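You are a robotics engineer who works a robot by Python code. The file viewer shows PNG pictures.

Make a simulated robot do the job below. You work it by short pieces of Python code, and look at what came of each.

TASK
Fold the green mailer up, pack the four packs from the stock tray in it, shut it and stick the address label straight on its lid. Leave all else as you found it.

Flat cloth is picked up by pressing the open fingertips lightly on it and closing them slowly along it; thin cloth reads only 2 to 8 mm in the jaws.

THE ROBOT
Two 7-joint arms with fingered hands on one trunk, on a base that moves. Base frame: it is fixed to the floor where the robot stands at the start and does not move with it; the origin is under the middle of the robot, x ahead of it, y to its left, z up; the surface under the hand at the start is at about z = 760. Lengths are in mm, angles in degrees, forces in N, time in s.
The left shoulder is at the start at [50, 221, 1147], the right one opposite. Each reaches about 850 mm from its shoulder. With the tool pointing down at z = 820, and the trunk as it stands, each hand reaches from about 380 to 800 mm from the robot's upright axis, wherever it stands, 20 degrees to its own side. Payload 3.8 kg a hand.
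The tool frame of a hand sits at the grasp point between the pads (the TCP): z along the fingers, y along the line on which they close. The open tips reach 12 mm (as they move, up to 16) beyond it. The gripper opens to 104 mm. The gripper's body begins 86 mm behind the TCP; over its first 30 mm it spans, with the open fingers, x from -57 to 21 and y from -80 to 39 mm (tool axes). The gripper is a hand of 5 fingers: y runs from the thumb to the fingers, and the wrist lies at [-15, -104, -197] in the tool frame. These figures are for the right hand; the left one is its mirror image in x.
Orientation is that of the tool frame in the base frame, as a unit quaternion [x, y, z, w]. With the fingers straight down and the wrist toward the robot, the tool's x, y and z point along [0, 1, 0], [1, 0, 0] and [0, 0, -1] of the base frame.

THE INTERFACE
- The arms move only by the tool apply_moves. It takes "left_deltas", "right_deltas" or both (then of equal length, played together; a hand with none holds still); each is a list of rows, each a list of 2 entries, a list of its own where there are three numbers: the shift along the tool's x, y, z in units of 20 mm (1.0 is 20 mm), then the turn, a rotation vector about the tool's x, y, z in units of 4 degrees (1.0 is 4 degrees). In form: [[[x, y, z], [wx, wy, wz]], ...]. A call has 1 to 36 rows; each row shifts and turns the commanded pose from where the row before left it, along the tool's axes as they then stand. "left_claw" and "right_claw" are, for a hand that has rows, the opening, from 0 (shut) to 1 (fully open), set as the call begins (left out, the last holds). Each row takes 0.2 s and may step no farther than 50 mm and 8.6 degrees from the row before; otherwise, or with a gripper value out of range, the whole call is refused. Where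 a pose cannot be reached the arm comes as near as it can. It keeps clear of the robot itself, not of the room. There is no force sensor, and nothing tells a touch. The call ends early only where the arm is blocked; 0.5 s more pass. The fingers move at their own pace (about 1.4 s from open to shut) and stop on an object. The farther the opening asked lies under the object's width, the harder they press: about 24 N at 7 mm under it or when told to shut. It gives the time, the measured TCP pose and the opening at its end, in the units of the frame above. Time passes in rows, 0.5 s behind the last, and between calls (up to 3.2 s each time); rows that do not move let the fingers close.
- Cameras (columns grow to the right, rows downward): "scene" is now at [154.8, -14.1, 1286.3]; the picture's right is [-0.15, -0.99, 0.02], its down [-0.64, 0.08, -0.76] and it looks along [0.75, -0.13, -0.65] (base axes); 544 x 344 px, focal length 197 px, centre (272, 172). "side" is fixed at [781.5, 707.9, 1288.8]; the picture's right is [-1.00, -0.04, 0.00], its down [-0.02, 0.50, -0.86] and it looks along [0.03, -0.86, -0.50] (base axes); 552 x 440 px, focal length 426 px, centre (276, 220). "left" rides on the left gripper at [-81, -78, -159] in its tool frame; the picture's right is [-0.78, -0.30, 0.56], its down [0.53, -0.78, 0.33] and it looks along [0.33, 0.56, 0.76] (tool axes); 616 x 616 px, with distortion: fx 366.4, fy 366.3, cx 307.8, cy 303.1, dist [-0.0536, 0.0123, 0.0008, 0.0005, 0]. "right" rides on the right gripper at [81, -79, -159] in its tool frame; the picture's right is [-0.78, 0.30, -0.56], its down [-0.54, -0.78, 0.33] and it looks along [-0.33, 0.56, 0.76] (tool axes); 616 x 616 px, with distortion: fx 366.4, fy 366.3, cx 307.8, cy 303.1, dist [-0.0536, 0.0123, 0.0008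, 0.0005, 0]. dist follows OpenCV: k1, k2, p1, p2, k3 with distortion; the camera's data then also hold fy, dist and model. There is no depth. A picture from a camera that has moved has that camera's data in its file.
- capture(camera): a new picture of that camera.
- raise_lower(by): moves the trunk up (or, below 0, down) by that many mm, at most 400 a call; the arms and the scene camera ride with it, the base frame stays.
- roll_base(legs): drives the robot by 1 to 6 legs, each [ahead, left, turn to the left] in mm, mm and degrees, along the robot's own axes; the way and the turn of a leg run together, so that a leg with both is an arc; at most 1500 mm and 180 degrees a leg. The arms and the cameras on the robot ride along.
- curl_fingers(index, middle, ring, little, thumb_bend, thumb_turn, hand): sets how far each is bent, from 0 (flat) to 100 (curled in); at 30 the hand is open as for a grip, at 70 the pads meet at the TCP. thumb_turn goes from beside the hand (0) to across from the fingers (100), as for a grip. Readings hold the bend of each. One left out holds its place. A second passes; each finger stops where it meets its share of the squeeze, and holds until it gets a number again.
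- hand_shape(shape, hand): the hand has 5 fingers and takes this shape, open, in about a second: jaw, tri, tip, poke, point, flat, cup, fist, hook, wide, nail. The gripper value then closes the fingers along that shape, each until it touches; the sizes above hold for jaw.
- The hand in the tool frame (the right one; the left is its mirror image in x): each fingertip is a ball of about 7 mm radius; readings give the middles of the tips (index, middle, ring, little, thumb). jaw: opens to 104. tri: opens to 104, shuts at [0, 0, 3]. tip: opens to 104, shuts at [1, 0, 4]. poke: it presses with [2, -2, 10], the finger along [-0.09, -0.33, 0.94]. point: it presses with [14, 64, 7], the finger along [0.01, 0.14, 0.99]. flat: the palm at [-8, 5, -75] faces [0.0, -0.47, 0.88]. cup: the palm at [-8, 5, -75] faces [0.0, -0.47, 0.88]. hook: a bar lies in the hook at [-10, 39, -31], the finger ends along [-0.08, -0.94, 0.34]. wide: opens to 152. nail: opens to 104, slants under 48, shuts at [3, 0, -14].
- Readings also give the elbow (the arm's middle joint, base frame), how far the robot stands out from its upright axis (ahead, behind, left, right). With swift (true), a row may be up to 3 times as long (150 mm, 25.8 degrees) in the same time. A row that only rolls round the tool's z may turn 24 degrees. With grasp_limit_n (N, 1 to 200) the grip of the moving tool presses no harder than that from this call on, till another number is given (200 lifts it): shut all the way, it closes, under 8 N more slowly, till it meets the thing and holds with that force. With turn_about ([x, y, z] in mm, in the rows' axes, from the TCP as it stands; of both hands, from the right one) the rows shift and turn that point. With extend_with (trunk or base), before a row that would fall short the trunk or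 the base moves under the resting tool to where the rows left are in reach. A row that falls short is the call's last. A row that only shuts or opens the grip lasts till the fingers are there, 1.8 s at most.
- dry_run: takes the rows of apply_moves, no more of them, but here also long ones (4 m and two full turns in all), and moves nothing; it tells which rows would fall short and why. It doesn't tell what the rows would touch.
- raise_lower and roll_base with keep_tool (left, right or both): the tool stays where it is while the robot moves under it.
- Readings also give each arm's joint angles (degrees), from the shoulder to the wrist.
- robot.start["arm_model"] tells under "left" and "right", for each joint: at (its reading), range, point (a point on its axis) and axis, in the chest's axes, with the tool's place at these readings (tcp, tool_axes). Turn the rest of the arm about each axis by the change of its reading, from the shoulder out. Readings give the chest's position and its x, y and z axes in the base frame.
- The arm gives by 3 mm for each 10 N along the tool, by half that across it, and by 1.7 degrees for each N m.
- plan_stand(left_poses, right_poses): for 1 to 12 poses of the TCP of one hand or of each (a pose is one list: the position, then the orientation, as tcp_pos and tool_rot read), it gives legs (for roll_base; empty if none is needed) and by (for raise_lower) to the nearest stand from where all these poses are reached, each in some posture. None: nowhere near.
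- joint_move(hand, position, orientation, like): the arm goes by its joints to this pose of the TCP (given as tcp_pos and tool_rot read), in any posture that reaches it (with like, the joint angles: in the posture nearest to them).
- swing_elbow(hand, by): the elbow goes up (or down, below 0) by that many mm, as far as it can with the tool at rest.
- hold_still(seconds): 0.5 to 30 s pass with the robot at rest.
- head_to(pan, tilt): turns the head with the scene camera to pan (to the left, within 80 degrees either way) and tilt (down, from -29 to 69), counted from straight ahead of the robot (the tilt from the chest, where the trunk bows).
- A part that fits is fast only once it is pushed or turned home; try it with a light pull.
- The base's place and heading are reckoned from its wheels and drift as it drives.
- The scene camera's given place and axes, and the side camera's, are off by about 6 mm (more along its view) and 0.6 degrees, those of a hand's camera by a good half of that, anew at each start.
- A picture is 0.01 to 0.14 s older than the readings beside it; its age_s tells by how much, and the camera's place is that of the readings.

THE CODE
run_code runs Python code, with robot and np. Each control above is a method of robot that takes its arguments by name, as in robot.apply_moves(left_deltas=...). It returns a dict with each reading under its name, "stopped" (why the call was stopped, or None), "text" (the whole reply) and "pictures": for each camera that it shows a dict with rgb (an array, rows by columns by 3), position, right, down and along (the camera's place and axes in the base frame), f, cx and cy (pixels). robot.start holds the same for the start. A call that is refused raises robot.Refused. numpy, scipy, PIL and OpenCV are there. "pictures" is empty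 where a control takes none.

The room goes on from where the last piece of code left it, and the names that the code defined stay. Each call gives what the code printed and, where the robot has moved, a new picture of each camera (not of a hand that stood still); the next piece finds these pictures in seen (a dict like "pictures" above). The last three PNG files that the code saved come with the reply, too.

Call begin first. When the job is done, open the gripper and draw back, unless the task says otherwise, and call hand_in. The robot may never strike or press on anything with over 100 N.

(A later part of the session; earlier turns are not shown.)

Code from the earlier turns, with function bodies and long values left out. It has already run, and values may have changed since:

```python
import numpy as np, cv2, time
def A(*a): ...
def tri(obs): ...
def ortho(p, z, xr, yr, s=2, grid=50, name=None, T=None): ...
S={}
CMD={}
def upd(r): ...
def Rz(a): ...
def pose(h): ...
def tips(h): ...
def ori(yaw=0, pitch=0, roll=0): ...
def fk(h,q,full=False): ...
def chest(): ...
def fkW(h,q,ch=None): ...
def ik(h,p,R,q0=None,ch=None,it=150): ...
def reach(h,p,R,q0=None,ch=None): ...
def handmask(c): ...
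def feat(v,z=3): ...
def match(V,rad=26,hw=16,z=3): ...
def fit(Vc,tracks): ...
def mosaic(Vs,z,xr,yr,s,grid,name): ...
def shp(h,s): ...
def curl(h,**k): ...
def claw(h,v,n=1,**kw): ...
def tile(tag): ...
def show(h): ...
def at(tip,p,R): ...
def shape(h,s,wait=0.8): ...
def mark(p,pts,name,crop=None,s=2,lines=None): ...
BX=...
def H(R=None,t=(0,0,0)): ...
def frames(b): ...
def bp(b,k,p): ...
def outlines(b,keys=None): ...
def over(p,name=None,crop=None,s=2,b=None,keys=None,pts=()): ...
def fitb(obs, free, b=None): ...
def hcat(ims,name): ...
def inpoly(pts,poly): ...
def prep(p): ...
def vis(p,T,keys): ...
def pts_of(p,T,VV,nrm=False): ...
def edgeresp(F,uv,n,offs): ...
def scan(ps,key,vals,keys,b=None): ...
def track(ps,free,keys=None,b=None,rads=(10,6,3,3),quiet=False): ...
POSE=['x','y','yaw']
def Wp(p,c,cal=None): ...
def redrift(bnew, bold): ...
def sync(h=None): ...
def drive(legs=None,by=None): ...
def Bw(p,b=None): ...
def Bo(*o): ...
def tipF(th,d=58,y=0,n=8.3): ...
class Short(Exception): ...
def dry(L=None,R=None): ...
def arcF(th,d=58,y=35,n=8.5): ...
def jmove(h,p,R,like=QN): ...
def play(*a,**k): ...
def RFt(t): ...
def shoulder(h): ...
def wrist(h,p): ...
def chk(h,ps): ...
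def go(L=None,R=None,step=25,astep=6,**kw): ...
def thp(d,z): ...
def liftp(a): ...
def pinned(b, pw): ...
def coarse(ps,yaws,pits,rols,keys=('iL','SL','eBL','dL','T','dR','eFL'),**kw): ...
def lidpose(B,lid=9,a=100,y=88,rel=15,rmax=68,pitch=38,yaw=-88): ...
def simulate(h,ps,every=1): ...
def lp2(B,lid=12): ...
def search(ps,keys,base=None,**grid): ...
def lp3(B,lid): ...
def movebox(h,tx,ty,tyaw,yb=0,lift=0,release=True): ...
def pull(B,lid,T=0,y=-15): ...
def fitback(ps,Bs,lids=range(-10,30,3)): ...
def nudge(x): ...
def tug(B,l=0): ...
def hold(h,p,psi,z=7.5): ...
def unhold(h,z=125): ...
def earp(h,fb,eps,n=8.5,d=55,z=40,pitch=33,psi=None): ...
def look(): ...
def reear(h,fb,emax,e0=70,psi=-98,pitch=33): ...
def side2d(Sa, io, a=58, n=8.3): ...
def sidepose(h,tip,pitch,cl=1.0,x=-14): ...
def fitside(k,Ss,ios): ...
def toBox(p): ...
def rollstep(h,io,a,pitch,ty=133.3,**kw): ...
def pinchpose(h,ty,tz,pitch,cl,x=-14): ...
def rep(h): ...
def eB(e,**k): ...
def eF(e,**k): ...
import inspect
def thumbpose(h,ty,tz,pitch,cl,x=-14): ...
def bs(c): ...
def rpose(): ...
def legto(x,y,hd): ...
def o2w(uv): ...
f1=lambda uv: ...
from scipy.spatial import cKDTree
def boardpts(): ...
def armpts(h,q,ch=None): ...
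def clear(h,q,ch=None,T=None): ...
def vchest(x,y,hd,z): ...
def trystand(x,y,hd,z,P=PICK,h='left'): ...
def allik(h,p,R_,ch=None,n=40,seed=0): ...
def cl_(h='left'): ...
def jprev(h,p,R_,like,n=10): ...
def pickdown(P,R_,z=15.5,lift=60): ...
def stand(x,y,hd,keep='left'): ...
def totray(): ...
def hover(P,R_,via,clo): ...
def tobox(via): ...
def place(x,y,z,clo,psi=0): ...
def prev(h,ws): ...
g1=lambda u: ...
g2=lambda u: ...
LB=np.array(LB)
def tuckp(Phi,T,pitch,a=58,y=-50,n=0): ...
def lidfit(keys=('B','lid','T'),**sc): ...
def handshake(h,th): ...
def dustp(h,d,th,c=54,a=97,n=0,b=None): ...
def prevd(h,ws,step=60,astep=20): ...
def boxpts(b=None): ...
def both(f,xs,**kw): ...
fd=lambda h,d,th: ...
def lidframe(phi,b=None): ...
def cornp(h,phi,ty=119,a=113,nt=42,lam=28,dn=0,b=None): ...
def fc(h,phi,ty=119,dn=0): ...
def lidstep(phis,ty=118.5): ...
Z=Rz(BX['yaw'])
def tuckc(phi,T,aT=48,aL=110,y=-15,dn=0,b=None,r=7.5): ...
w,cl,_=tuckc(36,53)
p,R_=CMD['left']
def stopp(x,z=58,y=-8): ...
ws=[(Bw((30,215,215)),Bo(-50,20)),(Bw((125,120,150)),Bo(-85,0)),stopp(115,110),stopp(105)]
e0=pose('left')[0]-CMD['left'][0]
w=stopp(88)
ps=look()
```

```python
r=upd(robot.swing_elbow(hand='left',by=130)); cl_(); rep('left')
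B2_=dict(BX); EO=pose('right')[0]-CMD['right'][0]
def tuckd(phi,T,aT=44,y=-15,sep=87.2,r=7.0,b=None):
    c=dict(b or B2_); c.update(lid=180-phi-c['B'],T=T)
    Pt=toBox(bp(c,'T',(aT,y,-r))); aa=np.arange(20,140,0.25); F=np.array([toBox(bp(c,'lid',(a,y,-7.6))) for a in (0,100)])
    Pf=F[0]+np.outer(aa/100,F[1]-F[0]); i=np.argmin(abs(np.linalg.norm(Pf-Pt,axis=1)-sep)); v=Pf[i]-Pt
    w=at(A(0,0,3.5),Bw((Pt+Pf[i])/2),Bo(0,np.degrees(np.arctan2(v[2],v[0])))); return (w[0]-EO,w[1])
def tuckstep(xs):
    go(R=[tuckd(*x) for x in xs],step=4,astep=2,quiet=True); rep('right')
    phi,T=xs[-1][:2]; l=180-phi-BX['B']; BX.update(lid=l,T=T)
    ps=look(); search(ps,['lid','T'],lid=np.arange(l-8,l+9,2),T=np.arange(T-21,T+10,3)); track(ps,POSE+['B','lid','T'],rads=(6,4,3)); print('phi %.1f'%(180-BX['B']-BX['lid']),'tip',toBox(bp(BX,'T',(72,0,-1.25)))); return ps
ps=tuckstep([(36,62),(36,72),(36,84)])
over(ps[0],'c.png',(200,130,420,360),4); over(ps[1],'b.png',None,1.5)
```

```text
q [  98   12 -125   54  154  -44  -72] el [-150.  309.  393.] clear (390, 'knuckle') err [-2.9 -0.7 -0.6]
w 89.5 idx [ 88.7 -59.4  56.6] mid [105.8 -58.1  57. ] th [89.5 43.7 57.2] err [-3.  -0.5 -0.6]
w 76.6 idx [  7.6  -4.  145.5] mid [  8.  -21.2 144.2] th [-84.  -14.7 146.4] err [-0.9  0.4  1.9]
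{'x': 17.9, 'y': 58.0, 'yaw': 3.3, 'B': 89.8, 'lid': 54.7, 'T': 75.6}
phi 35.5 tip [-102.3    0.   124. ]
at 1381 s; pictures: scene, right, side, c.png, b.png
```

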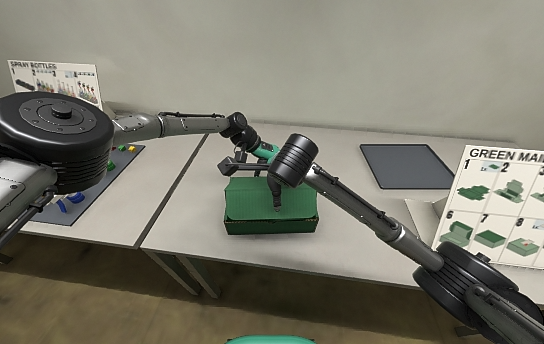

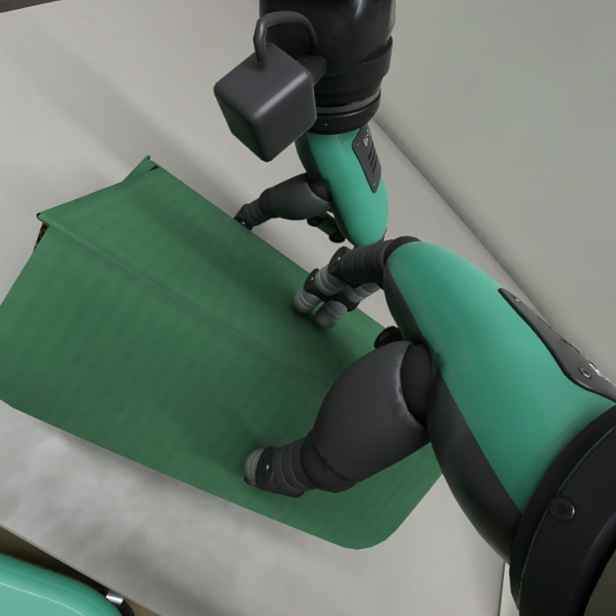

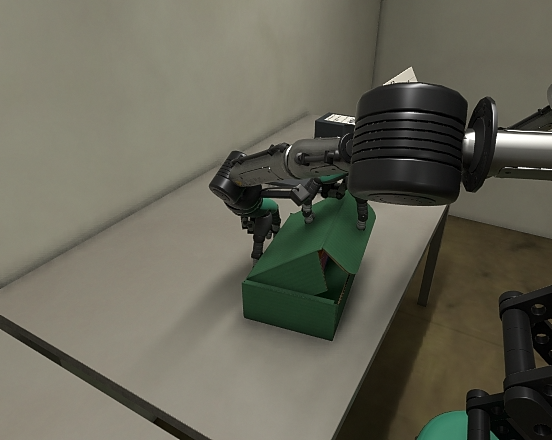

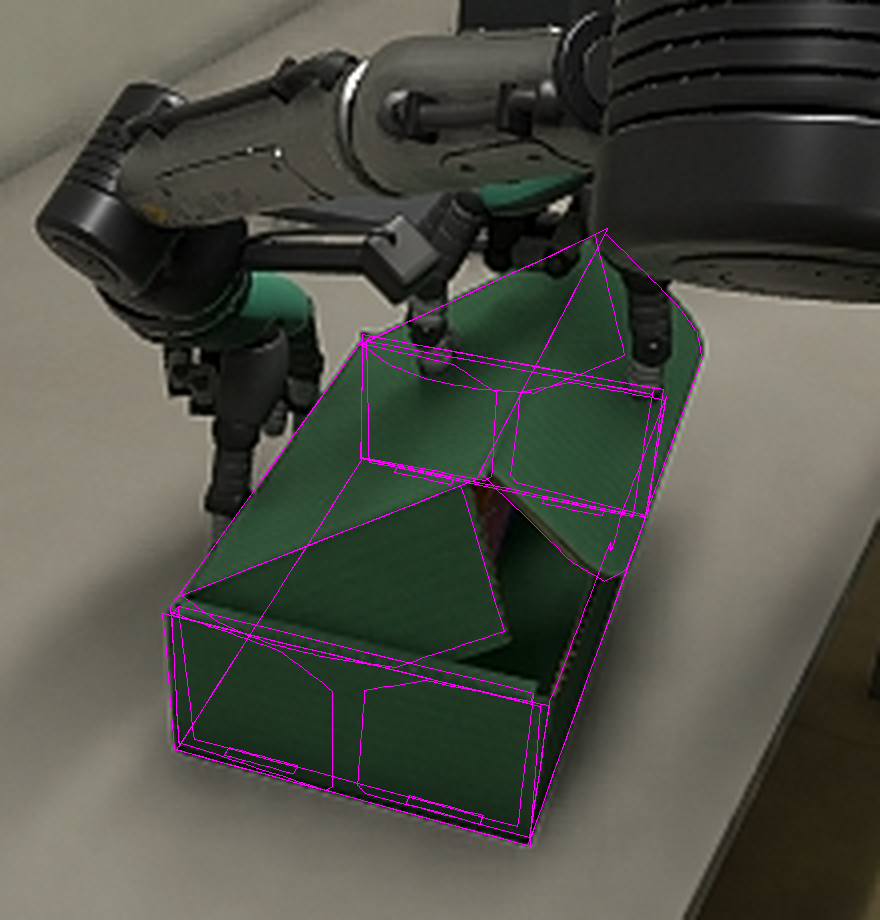

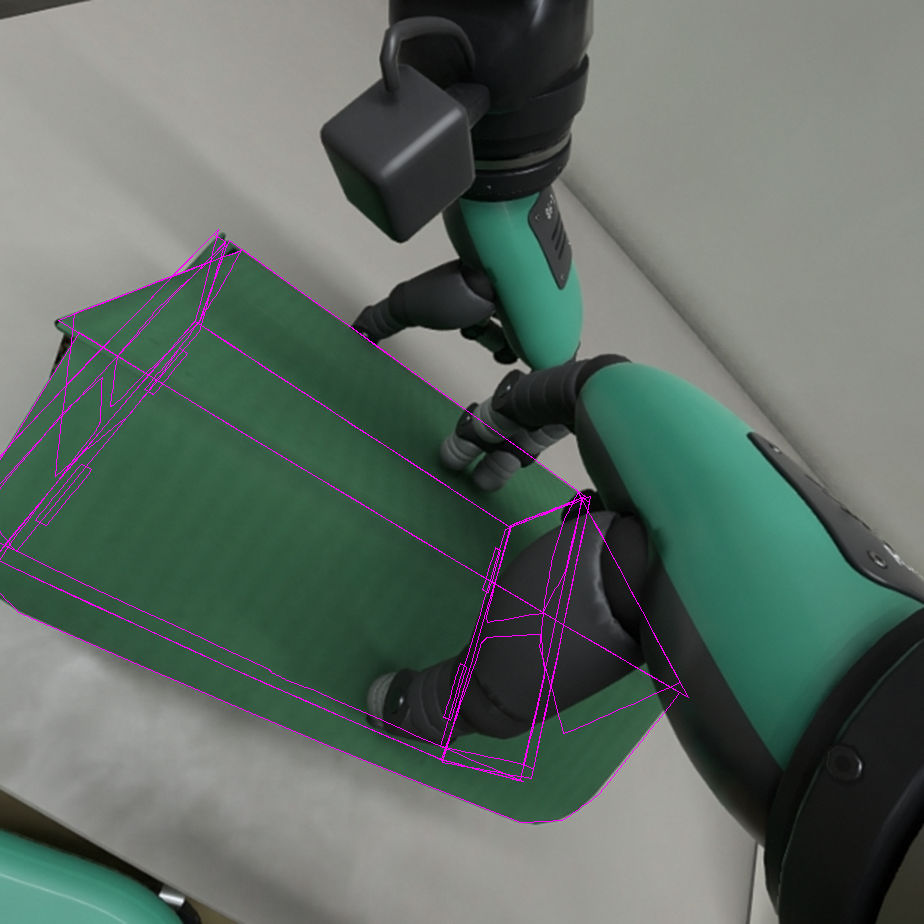

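```python
ps=tuckstep([(36,94),(36,104)])
ps=tuckstep([(35,110),(34,115)])
over(ps[0],'c.png',(200,130,420,360),4); over(ps[1],'b.png',None,1.5)
```

```text
w 75.1 idx [ 18.7  -3.6 135.3] mid [ 19.1 -20.8 134.1] th [-72.9 -14.1 135.3] err [-1.3  0.2  0.5]
{'x': 19.8, 'y': 59.2, 'yaw': 3.4, 'B': 90.4, 'lid': 54.3, 'T': 92.1}
phi 35.3 tip [-88.1  -0.  109.2]
w 74.2 idx [ 22.   -3.4 127.3] mid [ 23.1 -21.4 126.7] th [-67.9 -12.6 126.2] err [-2.2  1.5 -0.2]
{'x': 20.3, 'y': 59.0, 'yaw': 3.4, 'B': 90.4, 'lid': 57.2, 'T': 94.9}
phi 32.4 tip [-86.4   0.   99.1]
at 1384 s; pictures: scene, right, side, c.png, b.png
```

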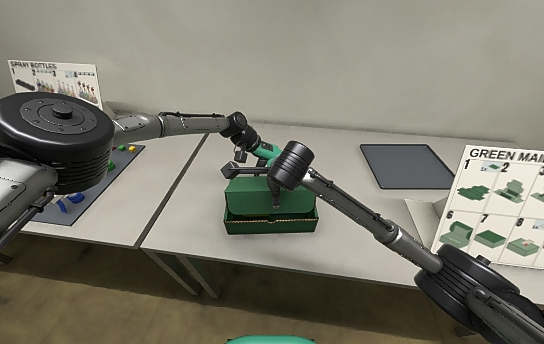

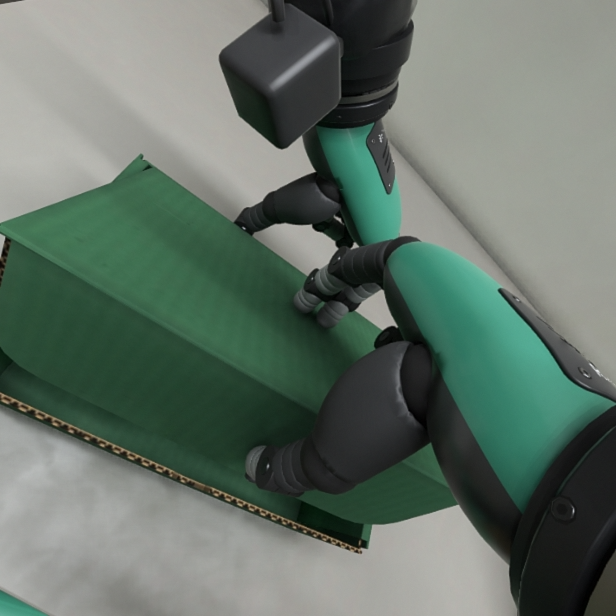

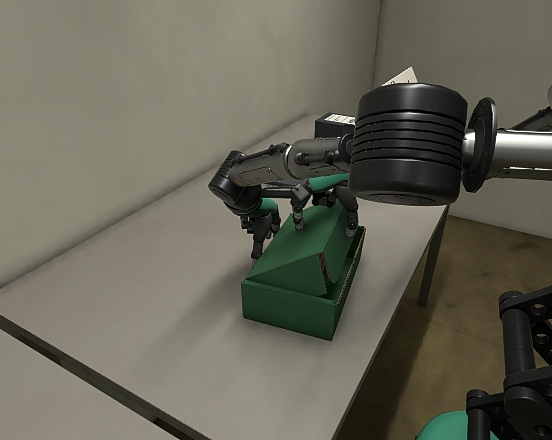

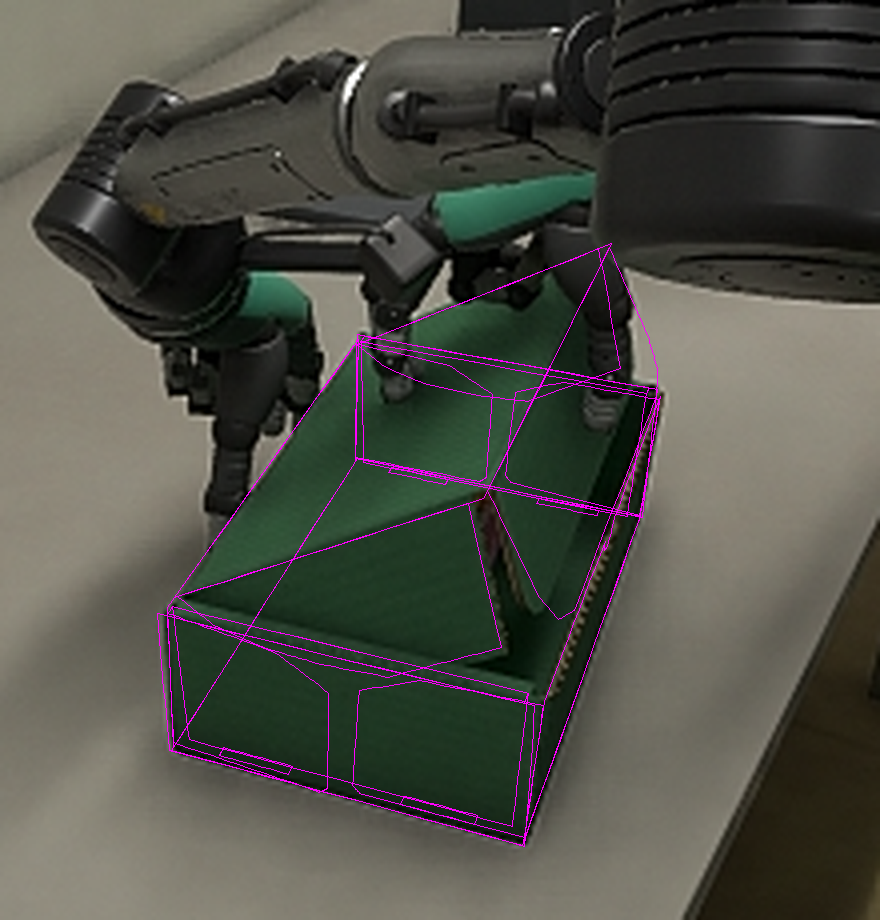

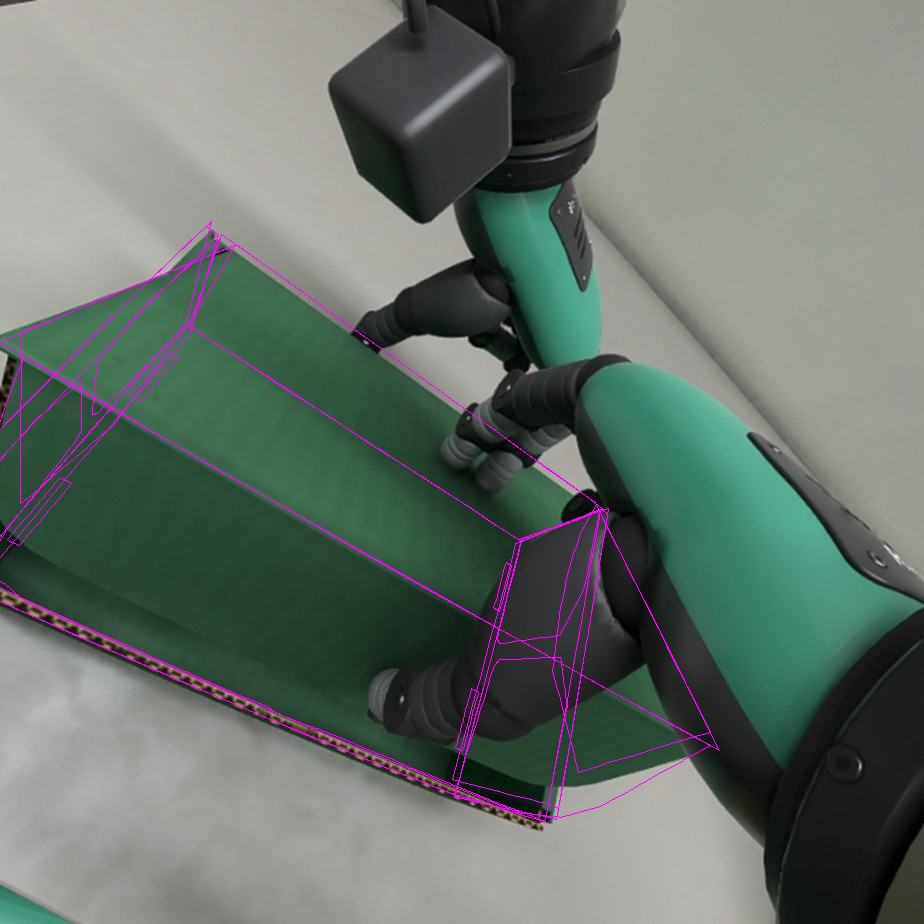

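```python
BX['T']=108; track(ps,['T'],rads=(4,3,2)); print(toBox(bp(BX,'T',(72,0,-1.25)))); over(ps[0],'a.png',(280,220,380,320),9)
go(R=[tuckd(31,113),tuckd(28,112),tuckd(25,112)],step=3,astep=2,quiet=True); rep('right')
BX.update(lid=180-24.5-BX['B'],T=105); ps=look(); track(ps,POSE+['lid','T'],rads=(4,3,2)); print('phi %.1f'%(180-BX['B']-BX['lid']),'tip',toBox(bp(BX,'T',(72,0,-1.25))))
over(ps[0],'c.png',(280,220,380,320),9,keys=['lid','T'])
```

```text
{'T': 104.8}
[-74.9   0.   94.1]
w 76.3 idx [ 13.2  -5.2 120. ] mid [ 14.6 -21.6 120.4] th [-75.8 -13.5 104.2] err [-1.4 -0.1  1.1]
{'x': 20.1, 'y': 58.0, 'yaw': 3.1, 'lid': 65.2, 'T': 104.6}
phi 24.3 tip [-75.8   0.   72.4]
at 1385 s; pictures: scene, right, side, a.png, c.png
```

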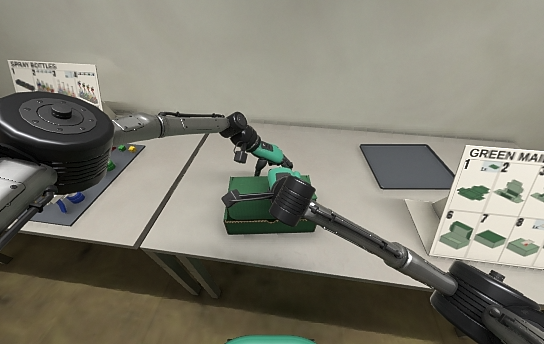

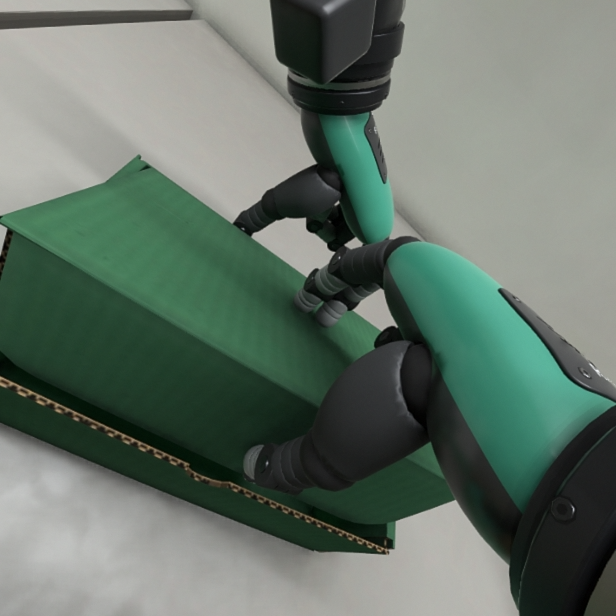

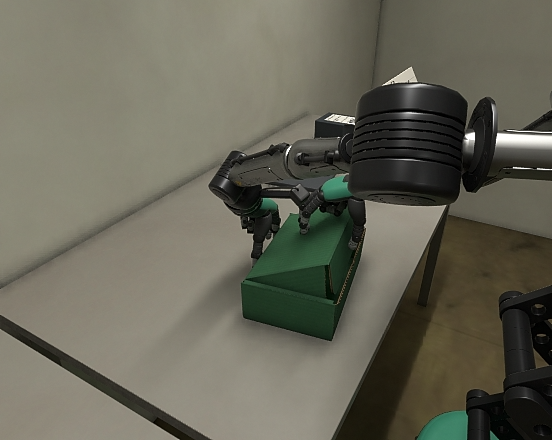

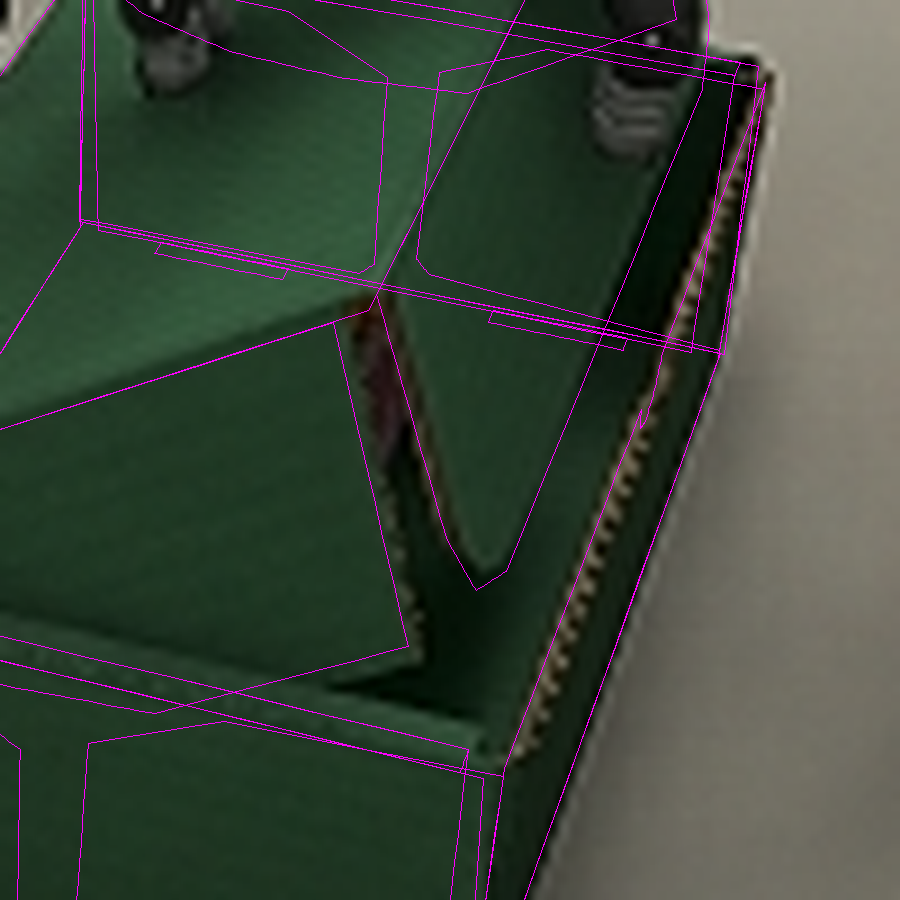

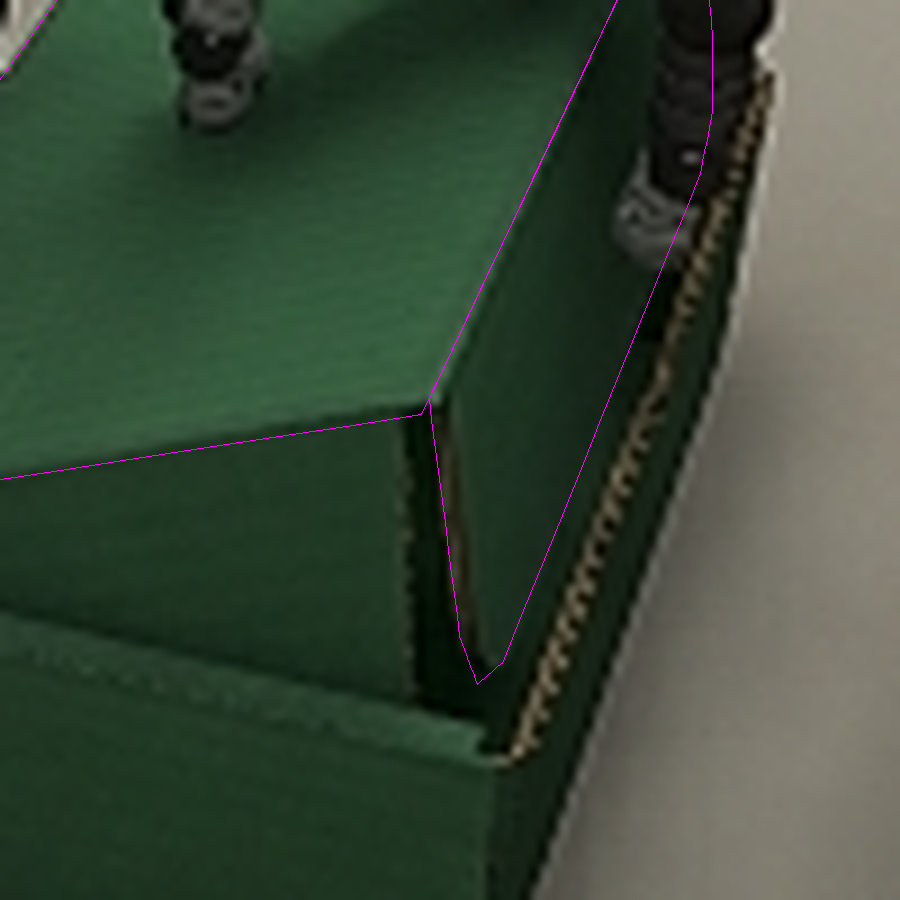

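```python
go(R=[tuckd(22,109,aT=42),tuckd(19,106,aT=39)],step=3,astep=2,quiet=True); rep('right')
def lidpress(phi,a,pitch,y=-12,dn=0,b=None):
    c=dict(b or BX); c.update(lid=180-phi-c['B'])
    w=at(A(0,43.6,4.2),bp(c,'lid',(a,y,-7.6-dn)),Bo(0,pitch)); return (w[0]-EO,w[1])
t=toBox(tips('right')); print(t[:2].mean(0))
go(R=[lidpress(18,84,10),lidpress(17,92,2)],step=3,astep=2,quiet=True); rep('right')
BX.update(lid=180-17-BX['B'],T=98); ps=look(); track(ps,POSE+['lid','T'],rads=(4,3,2)); print('phi %.1f'%(180-BX['B']-BX['lid']))
over(ps[0],'c.png',(230,200,380,350),6,keys=['lid'])
```

```text
w 76.3 idx [  9.7  -1.8 114.2] mid [  9.8 -20.3 114.8] th [-80.6 -12.3  94. ] err [-1.2  1.3  1.1]
[  9.8 -11.  114.5]
w 75.3 idx [ -4.   -1.8 118.1] mid [ -3.5 -18.7 117.5] th [-93.9 -11.  115.2] err [1.6 0.1 2.2]
{'x': 12.8, 'y': 58.1, 'yaw': 3.2, 'lid': 71.2, 'T': 99.5}
phi 18.3
at 1389 s; pictures: scene, right, side, c.png
```

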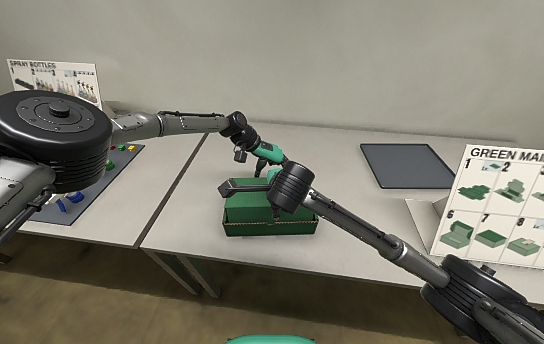

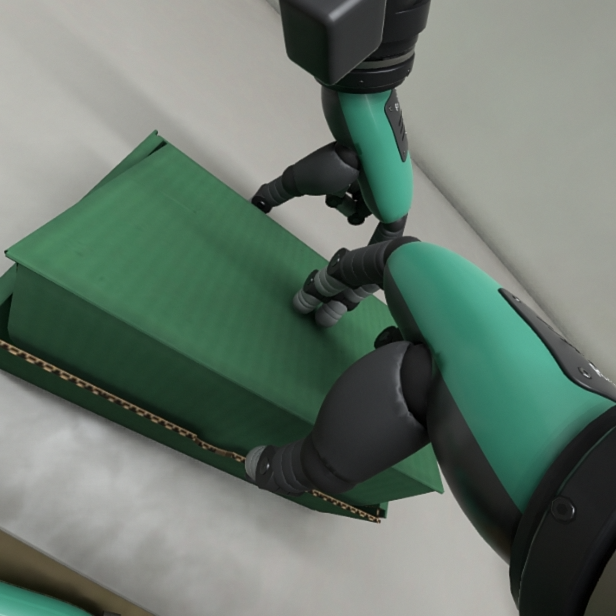

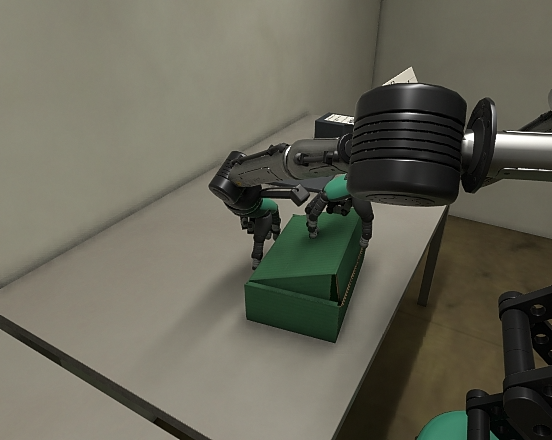

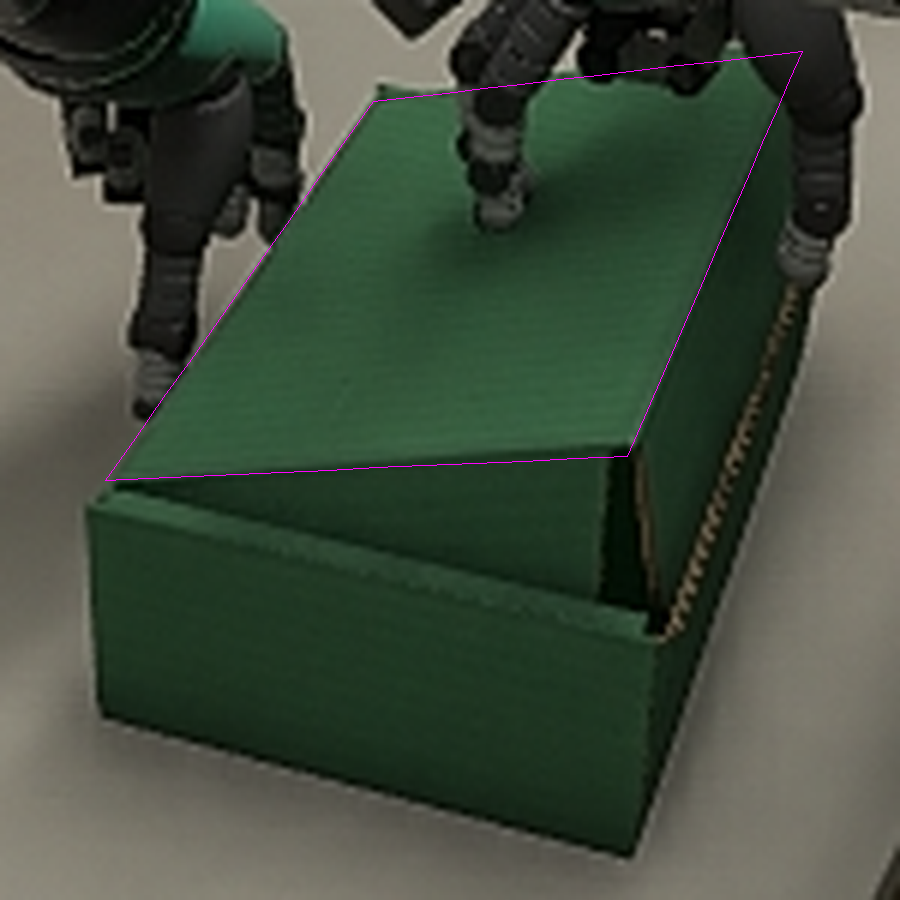

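```python
t=toBox(tips('right'))[:2].mean(0); print(t)
def fpress(x,z,pitch,y=-11): 
    w=at(A(0,44.5,4.2),Bw((x,y,z)),Bo(0,pitch)); return (w[0]-EO,w[1])
go(R=[fpress(t[0]-2,105,-2),fpress(t[0]-3,95,-6)],step=3,astep=2,quiet=True); rep('right')
go(R=[fpress(t[0]-3,85,-8)],step=2,astep=2,quiet=True); rep('right')
BX.update(lid=180-1-BX['B'],T=90); ps=look(); track(ps,POSE+['lid'],['base','F','lid','SL','SR'],rads=(6,4,3)); print('phi %.1f'%(180-BX['B']-BX['lid']))
over(ps[0],'c.png',(230,200,380,350),6,keys=[])
```

```text
[  3.5 -10.7 117.8]
w 74.7 idx [-0.8 -1.  99.1] mid [ -1.5 -18.   98.7] th [-90.3 -10.1 109. ] err [-1.8 -0.1  1.8]
w 75.3 idx [ 1.  -0.5 89.7] mid [  0.5 -18.2  90. ] th [-88.1 -10.  102.9] err [0.  0.3 2.5]
{'x': 11.9, 'y': 58.8, 'yaw': 3.6, 'lid': 90.2}
phi -0.6
at 1392 s; pictures: scene, right, side, c.png
```

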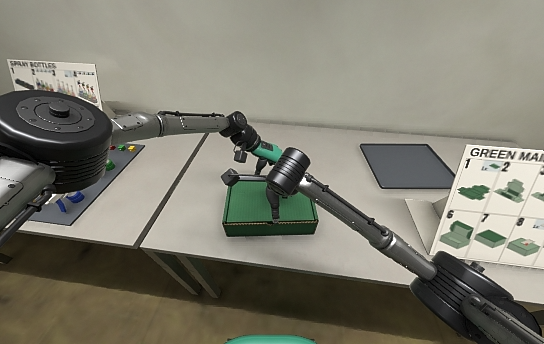

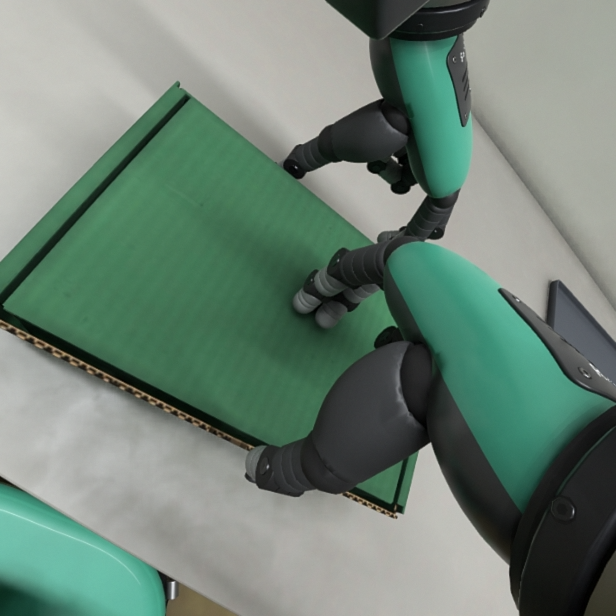

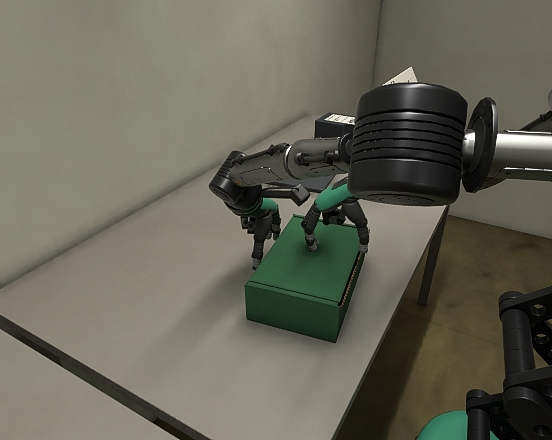

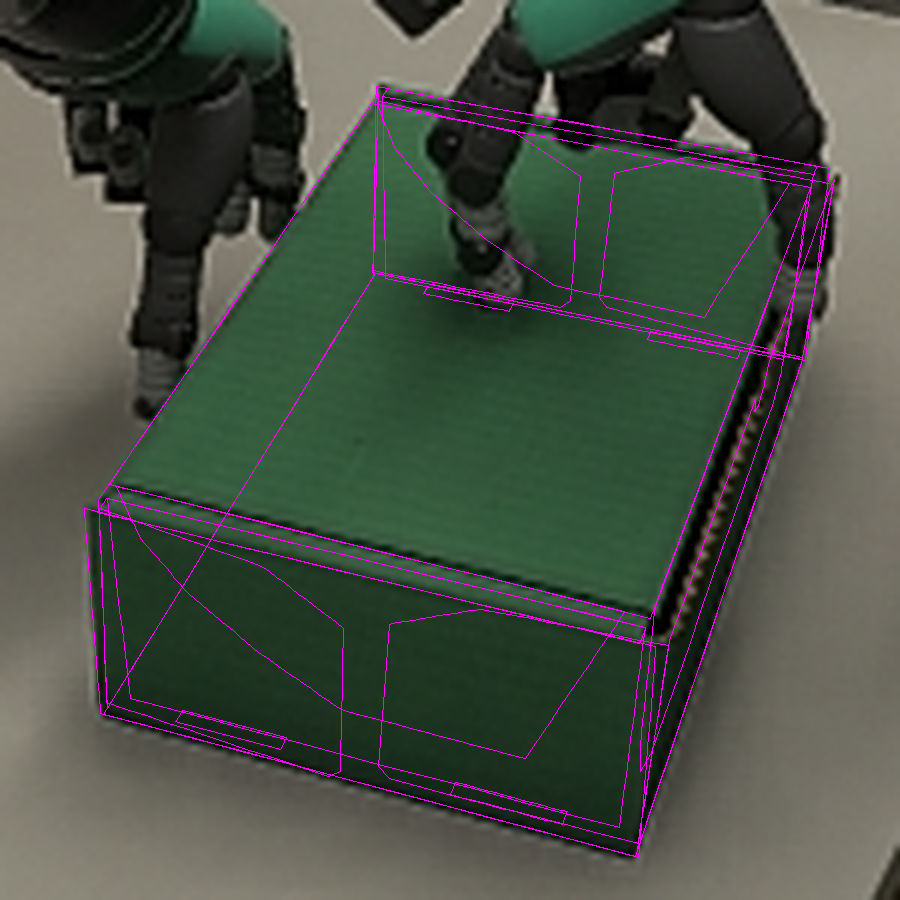

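```python
go(R=[fpress(t[0]-3,82.5,-8)],step=1.5,quiet=True); rep('right'); claw('right',0.7,3)
p,R_=CMD['right']; go(R=[(p+A(0,0,14),R_)],step=3,quiet=True); rep('right')
go(R=[(p+A(10,-60,70),Bo(5,5))],step=15,quiet=True)
p,R_=CMD['left']; go(L=[(p+A(12,0,5),R_),(p+A(12,10,80),R_),(Bw((10,190,140)),Bo(-70,25))],step=20,quiet=True); cl_()
upd(robot.hold_still(seconds=5))
ps=look(); search(ps,['lid'],lid=np.arange(78,93,1)); track(ps,POSE+['lid','F'],['base','F','lid','SL','SR'],rads=(4,3)); print('phi %.1f'%(180-BX['B']-BX['lid']))
over(ps[0],'c.png',(230,200,380,350),6,keys=['lid'])
```

```text
w 75.6 idx [ 1.  -1.5 86.8] mid [  1.7 -19.9  86.3] th [-88.1 -11.   99.3] err [-0.  -0.7  1.8]
w 73.3 idx [-1.3  0.1 98.6] mid [  0.9 -16.3  99.2] th [-86.1  -8.7 111.7] err [-0.2  1.4  0.3]
 q [  90   74 -101  102  150  -36  -82] el [-335.  539.  381.] clear (606, 'knuckle') err [ 0.3 -0.4  4.2]
{'x': 11.1, 'y': 60.3, 'yaw': 3.0, 'lid': 91.9, 'F': 88.9}
phi -2.4
at 1405 s; pictures: scene, right, left, side, c.png
```

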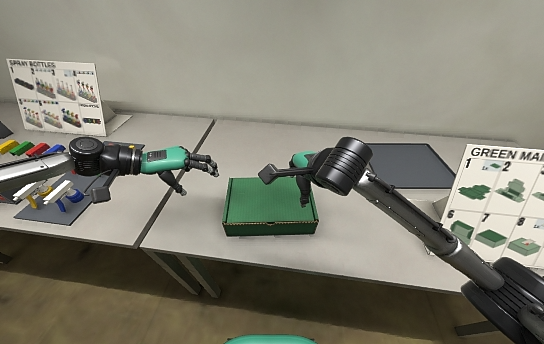

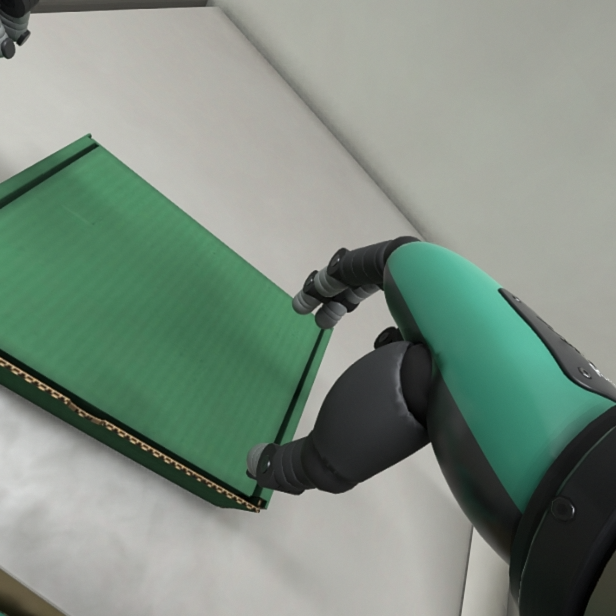

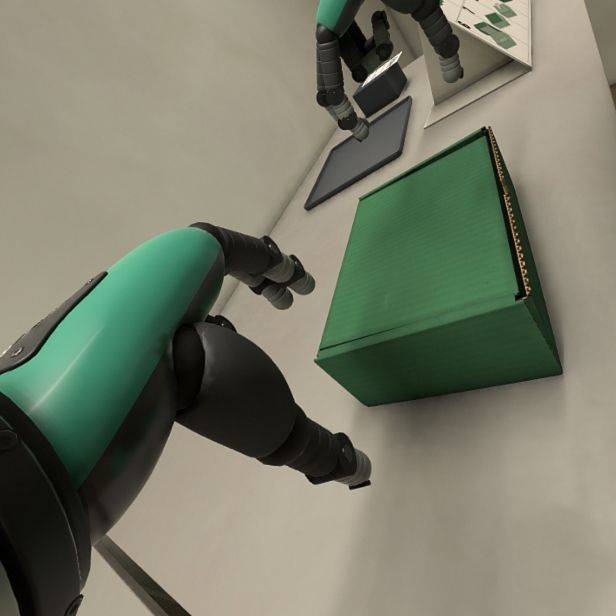

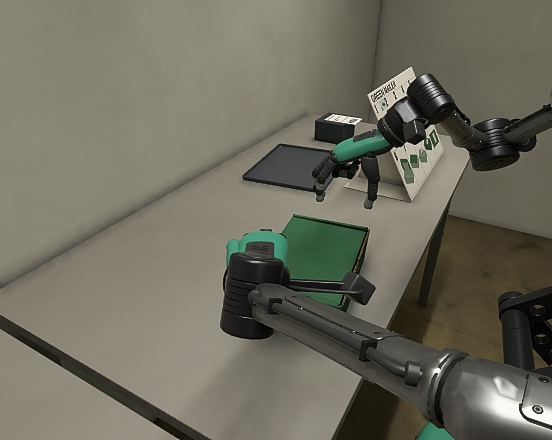

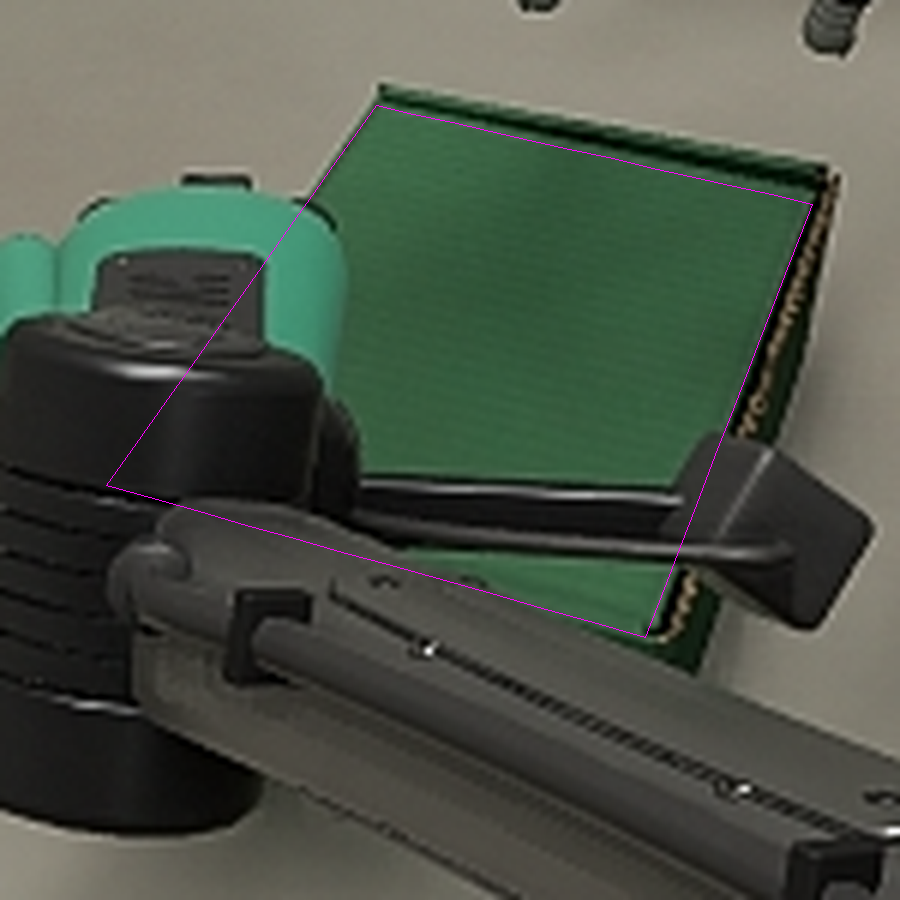

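```python
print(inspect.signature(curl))
go(R=[(A(-10,-130,200),ori(10,10))],quiet=True); sync()
def cf(**k):
    upd(robot.curl_fingers(hand='right',**k)); f=np.array(S['right_fingertips']); print(k,S['right_bend'],f[0],f[1],f[4]); return f
cf(index=60,middle=60,ring=100,little=100,thumb_bend=30,thumb_turn=100)
for b in (70,75,80,86): cf(index=b,middle=b)
cf(index=40,middle=40)
for b in (45,55,62,70,78): cf(thumb_bend=b)
```

```text
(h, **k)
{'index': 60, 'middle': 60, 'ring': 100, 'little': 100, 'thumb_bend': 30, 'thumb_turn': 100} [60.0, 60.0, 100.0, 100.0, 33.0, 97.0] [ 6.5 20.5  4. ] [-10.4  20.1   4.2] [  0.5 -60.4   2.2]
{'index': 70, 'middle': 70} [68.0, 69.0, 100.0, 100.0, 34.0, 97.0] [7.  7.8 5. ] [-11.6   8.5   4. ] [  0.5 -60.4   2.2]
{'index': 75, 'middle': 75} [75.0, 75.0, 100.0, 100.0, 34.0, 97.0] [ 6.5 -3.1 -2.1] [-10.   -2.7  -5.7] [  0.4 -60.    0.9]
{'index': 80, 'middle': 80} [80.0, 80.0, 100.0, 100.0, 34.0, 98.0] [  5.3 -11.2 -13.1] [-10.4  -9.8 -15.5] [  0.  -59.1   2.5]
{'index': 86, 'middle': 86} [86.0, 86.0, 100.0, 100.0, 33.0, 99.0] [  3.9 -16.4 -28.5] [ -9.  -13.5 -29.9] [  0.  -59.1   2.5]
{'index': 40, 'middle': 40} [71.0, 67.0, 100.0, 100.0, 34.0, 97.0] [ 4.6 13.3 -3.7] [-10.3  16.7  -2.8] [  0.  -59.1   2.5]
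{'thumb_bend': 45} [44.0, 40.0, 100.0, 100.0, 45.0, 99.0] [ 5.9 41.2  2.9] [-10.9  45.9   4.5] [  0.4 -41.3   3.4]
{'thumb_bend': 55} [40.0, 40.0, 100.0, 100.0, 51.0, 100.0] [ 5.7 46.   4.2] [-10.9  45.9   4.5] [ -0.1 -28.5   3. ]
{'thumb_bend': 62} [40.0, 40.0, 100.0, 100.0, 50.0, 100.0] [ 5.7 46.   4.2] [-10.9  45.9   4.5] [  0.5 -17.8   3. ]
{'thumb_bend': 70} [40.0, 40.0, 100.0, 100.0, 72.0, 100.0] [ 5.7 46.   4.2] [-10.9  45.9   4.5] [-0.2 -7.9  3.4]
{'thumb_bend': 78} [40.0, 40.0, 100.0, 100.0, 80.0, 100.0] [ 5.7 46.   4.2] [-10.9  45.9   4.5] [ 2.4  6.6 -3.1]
at 1418 s; pictures: scene, right, side
```

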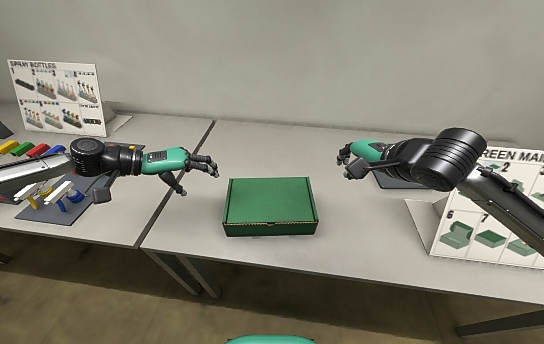

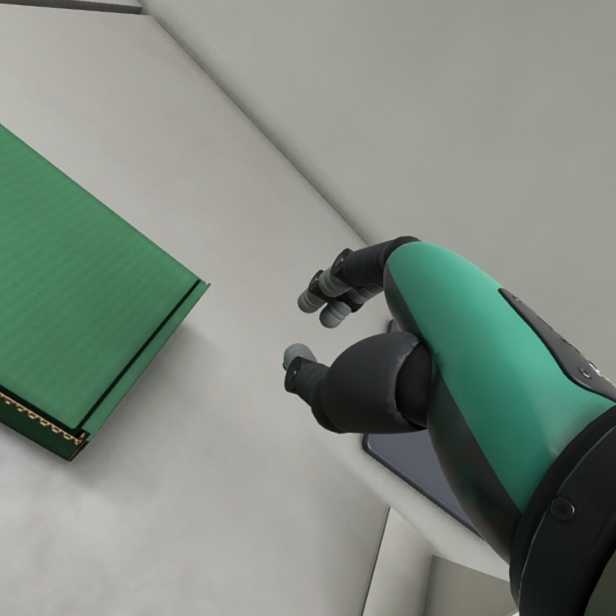

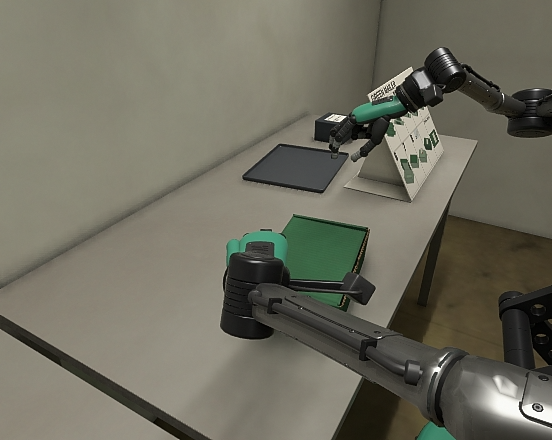

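```python
import inspect
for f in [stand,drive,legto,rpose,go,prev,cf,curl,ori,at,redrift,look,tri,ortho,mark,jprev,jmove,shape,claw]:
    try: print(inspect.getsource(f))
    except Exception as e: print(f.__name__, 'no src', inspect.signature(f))
print(rpose()); print(BX); print(LB)
```

```text
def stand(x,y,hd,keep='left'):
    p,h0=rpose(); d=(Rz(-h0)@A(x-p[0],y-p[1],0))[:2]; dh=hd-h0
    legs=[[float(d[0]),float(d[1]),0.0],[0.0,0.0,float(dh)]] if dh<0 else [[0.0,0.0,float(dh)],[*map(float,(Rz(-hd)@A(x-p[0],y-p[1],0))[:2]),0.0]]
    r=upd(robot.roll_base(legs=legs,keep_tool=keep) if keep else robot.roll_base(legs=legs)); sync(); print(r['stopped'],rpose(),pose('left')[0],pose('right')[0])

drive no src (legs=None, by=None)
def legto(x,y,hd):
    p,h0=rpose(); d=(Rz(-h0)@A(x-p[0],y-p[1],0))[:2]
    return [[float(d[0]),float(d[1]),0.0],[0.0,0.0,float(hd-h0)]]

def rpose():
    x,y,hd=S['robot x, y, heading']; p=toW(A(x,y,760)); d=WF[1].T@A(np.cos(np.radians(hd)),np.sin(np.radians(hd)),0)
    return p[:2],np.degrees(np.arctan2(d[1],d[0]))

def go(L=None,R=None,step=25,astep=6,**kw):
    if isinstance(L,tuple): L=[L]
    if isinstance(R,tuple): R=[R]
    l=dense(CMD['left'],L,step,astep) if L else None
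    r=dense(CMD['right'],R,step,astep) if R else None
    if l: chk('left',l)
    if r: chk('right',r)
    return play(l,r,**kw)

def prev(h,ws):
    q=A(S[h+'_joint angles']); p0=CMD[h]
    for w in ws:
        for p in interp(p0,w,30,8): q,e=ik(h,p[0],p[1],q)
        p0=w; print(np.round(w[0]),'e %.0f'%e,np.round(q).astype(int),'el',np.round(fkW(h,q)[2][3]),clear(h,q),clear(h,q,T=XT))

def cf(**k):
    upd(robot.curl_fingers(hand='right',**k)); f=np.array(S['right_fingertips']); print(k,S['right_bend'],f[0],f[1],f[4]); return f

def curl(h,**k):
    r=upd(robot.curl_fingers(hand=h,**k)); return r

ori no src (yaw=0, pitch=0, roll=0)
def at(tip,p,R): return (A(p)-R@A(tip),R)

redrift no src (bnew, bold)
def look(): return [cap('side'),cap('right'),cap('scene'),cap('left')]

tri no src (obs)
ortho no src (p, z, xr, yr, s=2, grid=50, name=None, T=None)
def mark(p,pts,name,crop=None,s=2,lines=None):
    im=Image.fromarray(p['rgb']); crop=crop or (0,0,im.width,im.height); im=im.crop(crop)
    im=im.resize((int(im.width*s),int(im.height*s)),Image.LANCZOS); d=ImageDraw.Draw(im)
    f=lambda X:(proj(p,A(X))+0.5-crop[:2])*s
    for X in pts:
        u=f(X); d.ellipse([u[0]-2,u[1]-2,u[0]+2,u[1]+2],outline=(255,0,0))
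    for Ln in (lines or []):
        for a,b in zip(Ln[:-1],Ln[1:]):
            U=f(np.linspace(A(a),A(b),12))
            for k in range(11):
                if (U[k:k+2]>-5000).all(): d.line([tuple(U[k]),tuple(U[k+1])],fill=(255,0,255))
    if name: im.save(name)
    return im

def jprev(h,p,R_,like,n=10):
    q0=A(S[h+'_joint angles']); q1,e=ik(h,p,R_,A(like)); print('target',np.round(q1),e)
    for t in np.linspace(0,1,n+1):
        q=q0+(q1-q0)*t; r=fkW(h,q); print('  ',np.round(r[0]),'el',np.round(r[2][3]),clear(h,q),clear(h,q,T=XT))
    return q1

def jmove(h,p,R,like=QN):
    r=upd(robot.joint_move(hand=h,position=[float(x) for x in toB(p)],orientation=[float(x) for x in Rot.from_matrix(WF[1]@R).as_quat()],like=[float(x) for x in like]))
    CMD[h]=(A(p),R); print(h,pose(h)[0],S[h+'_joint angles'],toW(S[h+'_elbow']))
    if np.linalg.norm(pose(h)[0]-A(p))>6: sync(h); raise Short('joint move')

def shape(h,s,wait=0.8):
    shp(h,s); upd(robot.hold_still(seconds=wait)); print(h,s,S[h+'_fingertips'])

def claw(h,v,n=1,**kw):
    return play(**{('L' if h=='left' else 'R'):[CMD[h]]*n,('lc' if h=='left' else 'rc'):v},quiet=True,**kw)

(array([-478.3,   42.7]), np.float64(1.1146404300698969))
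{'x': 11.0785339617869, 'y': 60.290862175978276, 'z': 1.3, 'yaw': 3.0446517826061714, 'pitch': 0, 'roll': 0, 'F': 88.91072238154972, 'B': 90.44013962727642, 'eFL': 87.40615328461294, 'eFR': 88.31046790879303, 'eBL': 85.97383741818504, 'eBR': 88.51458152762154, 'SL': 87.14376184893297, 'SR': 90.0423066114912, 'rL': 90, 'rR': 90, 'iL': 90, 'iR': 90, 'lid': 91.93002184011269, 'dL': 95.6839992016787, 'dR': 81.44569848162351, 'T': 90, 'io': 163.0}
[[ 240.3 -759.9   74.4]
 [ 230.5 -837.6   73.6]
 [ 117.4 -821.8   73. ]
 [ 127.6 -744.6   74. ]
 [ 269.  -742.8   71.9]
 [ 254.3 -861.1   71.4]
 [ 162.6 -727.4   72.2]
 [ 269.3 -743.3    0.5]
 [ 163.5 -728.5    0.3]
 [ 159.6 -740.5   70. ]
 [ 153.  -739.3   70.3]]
at 1418 s; pictures: none, as the robot has not moved
```

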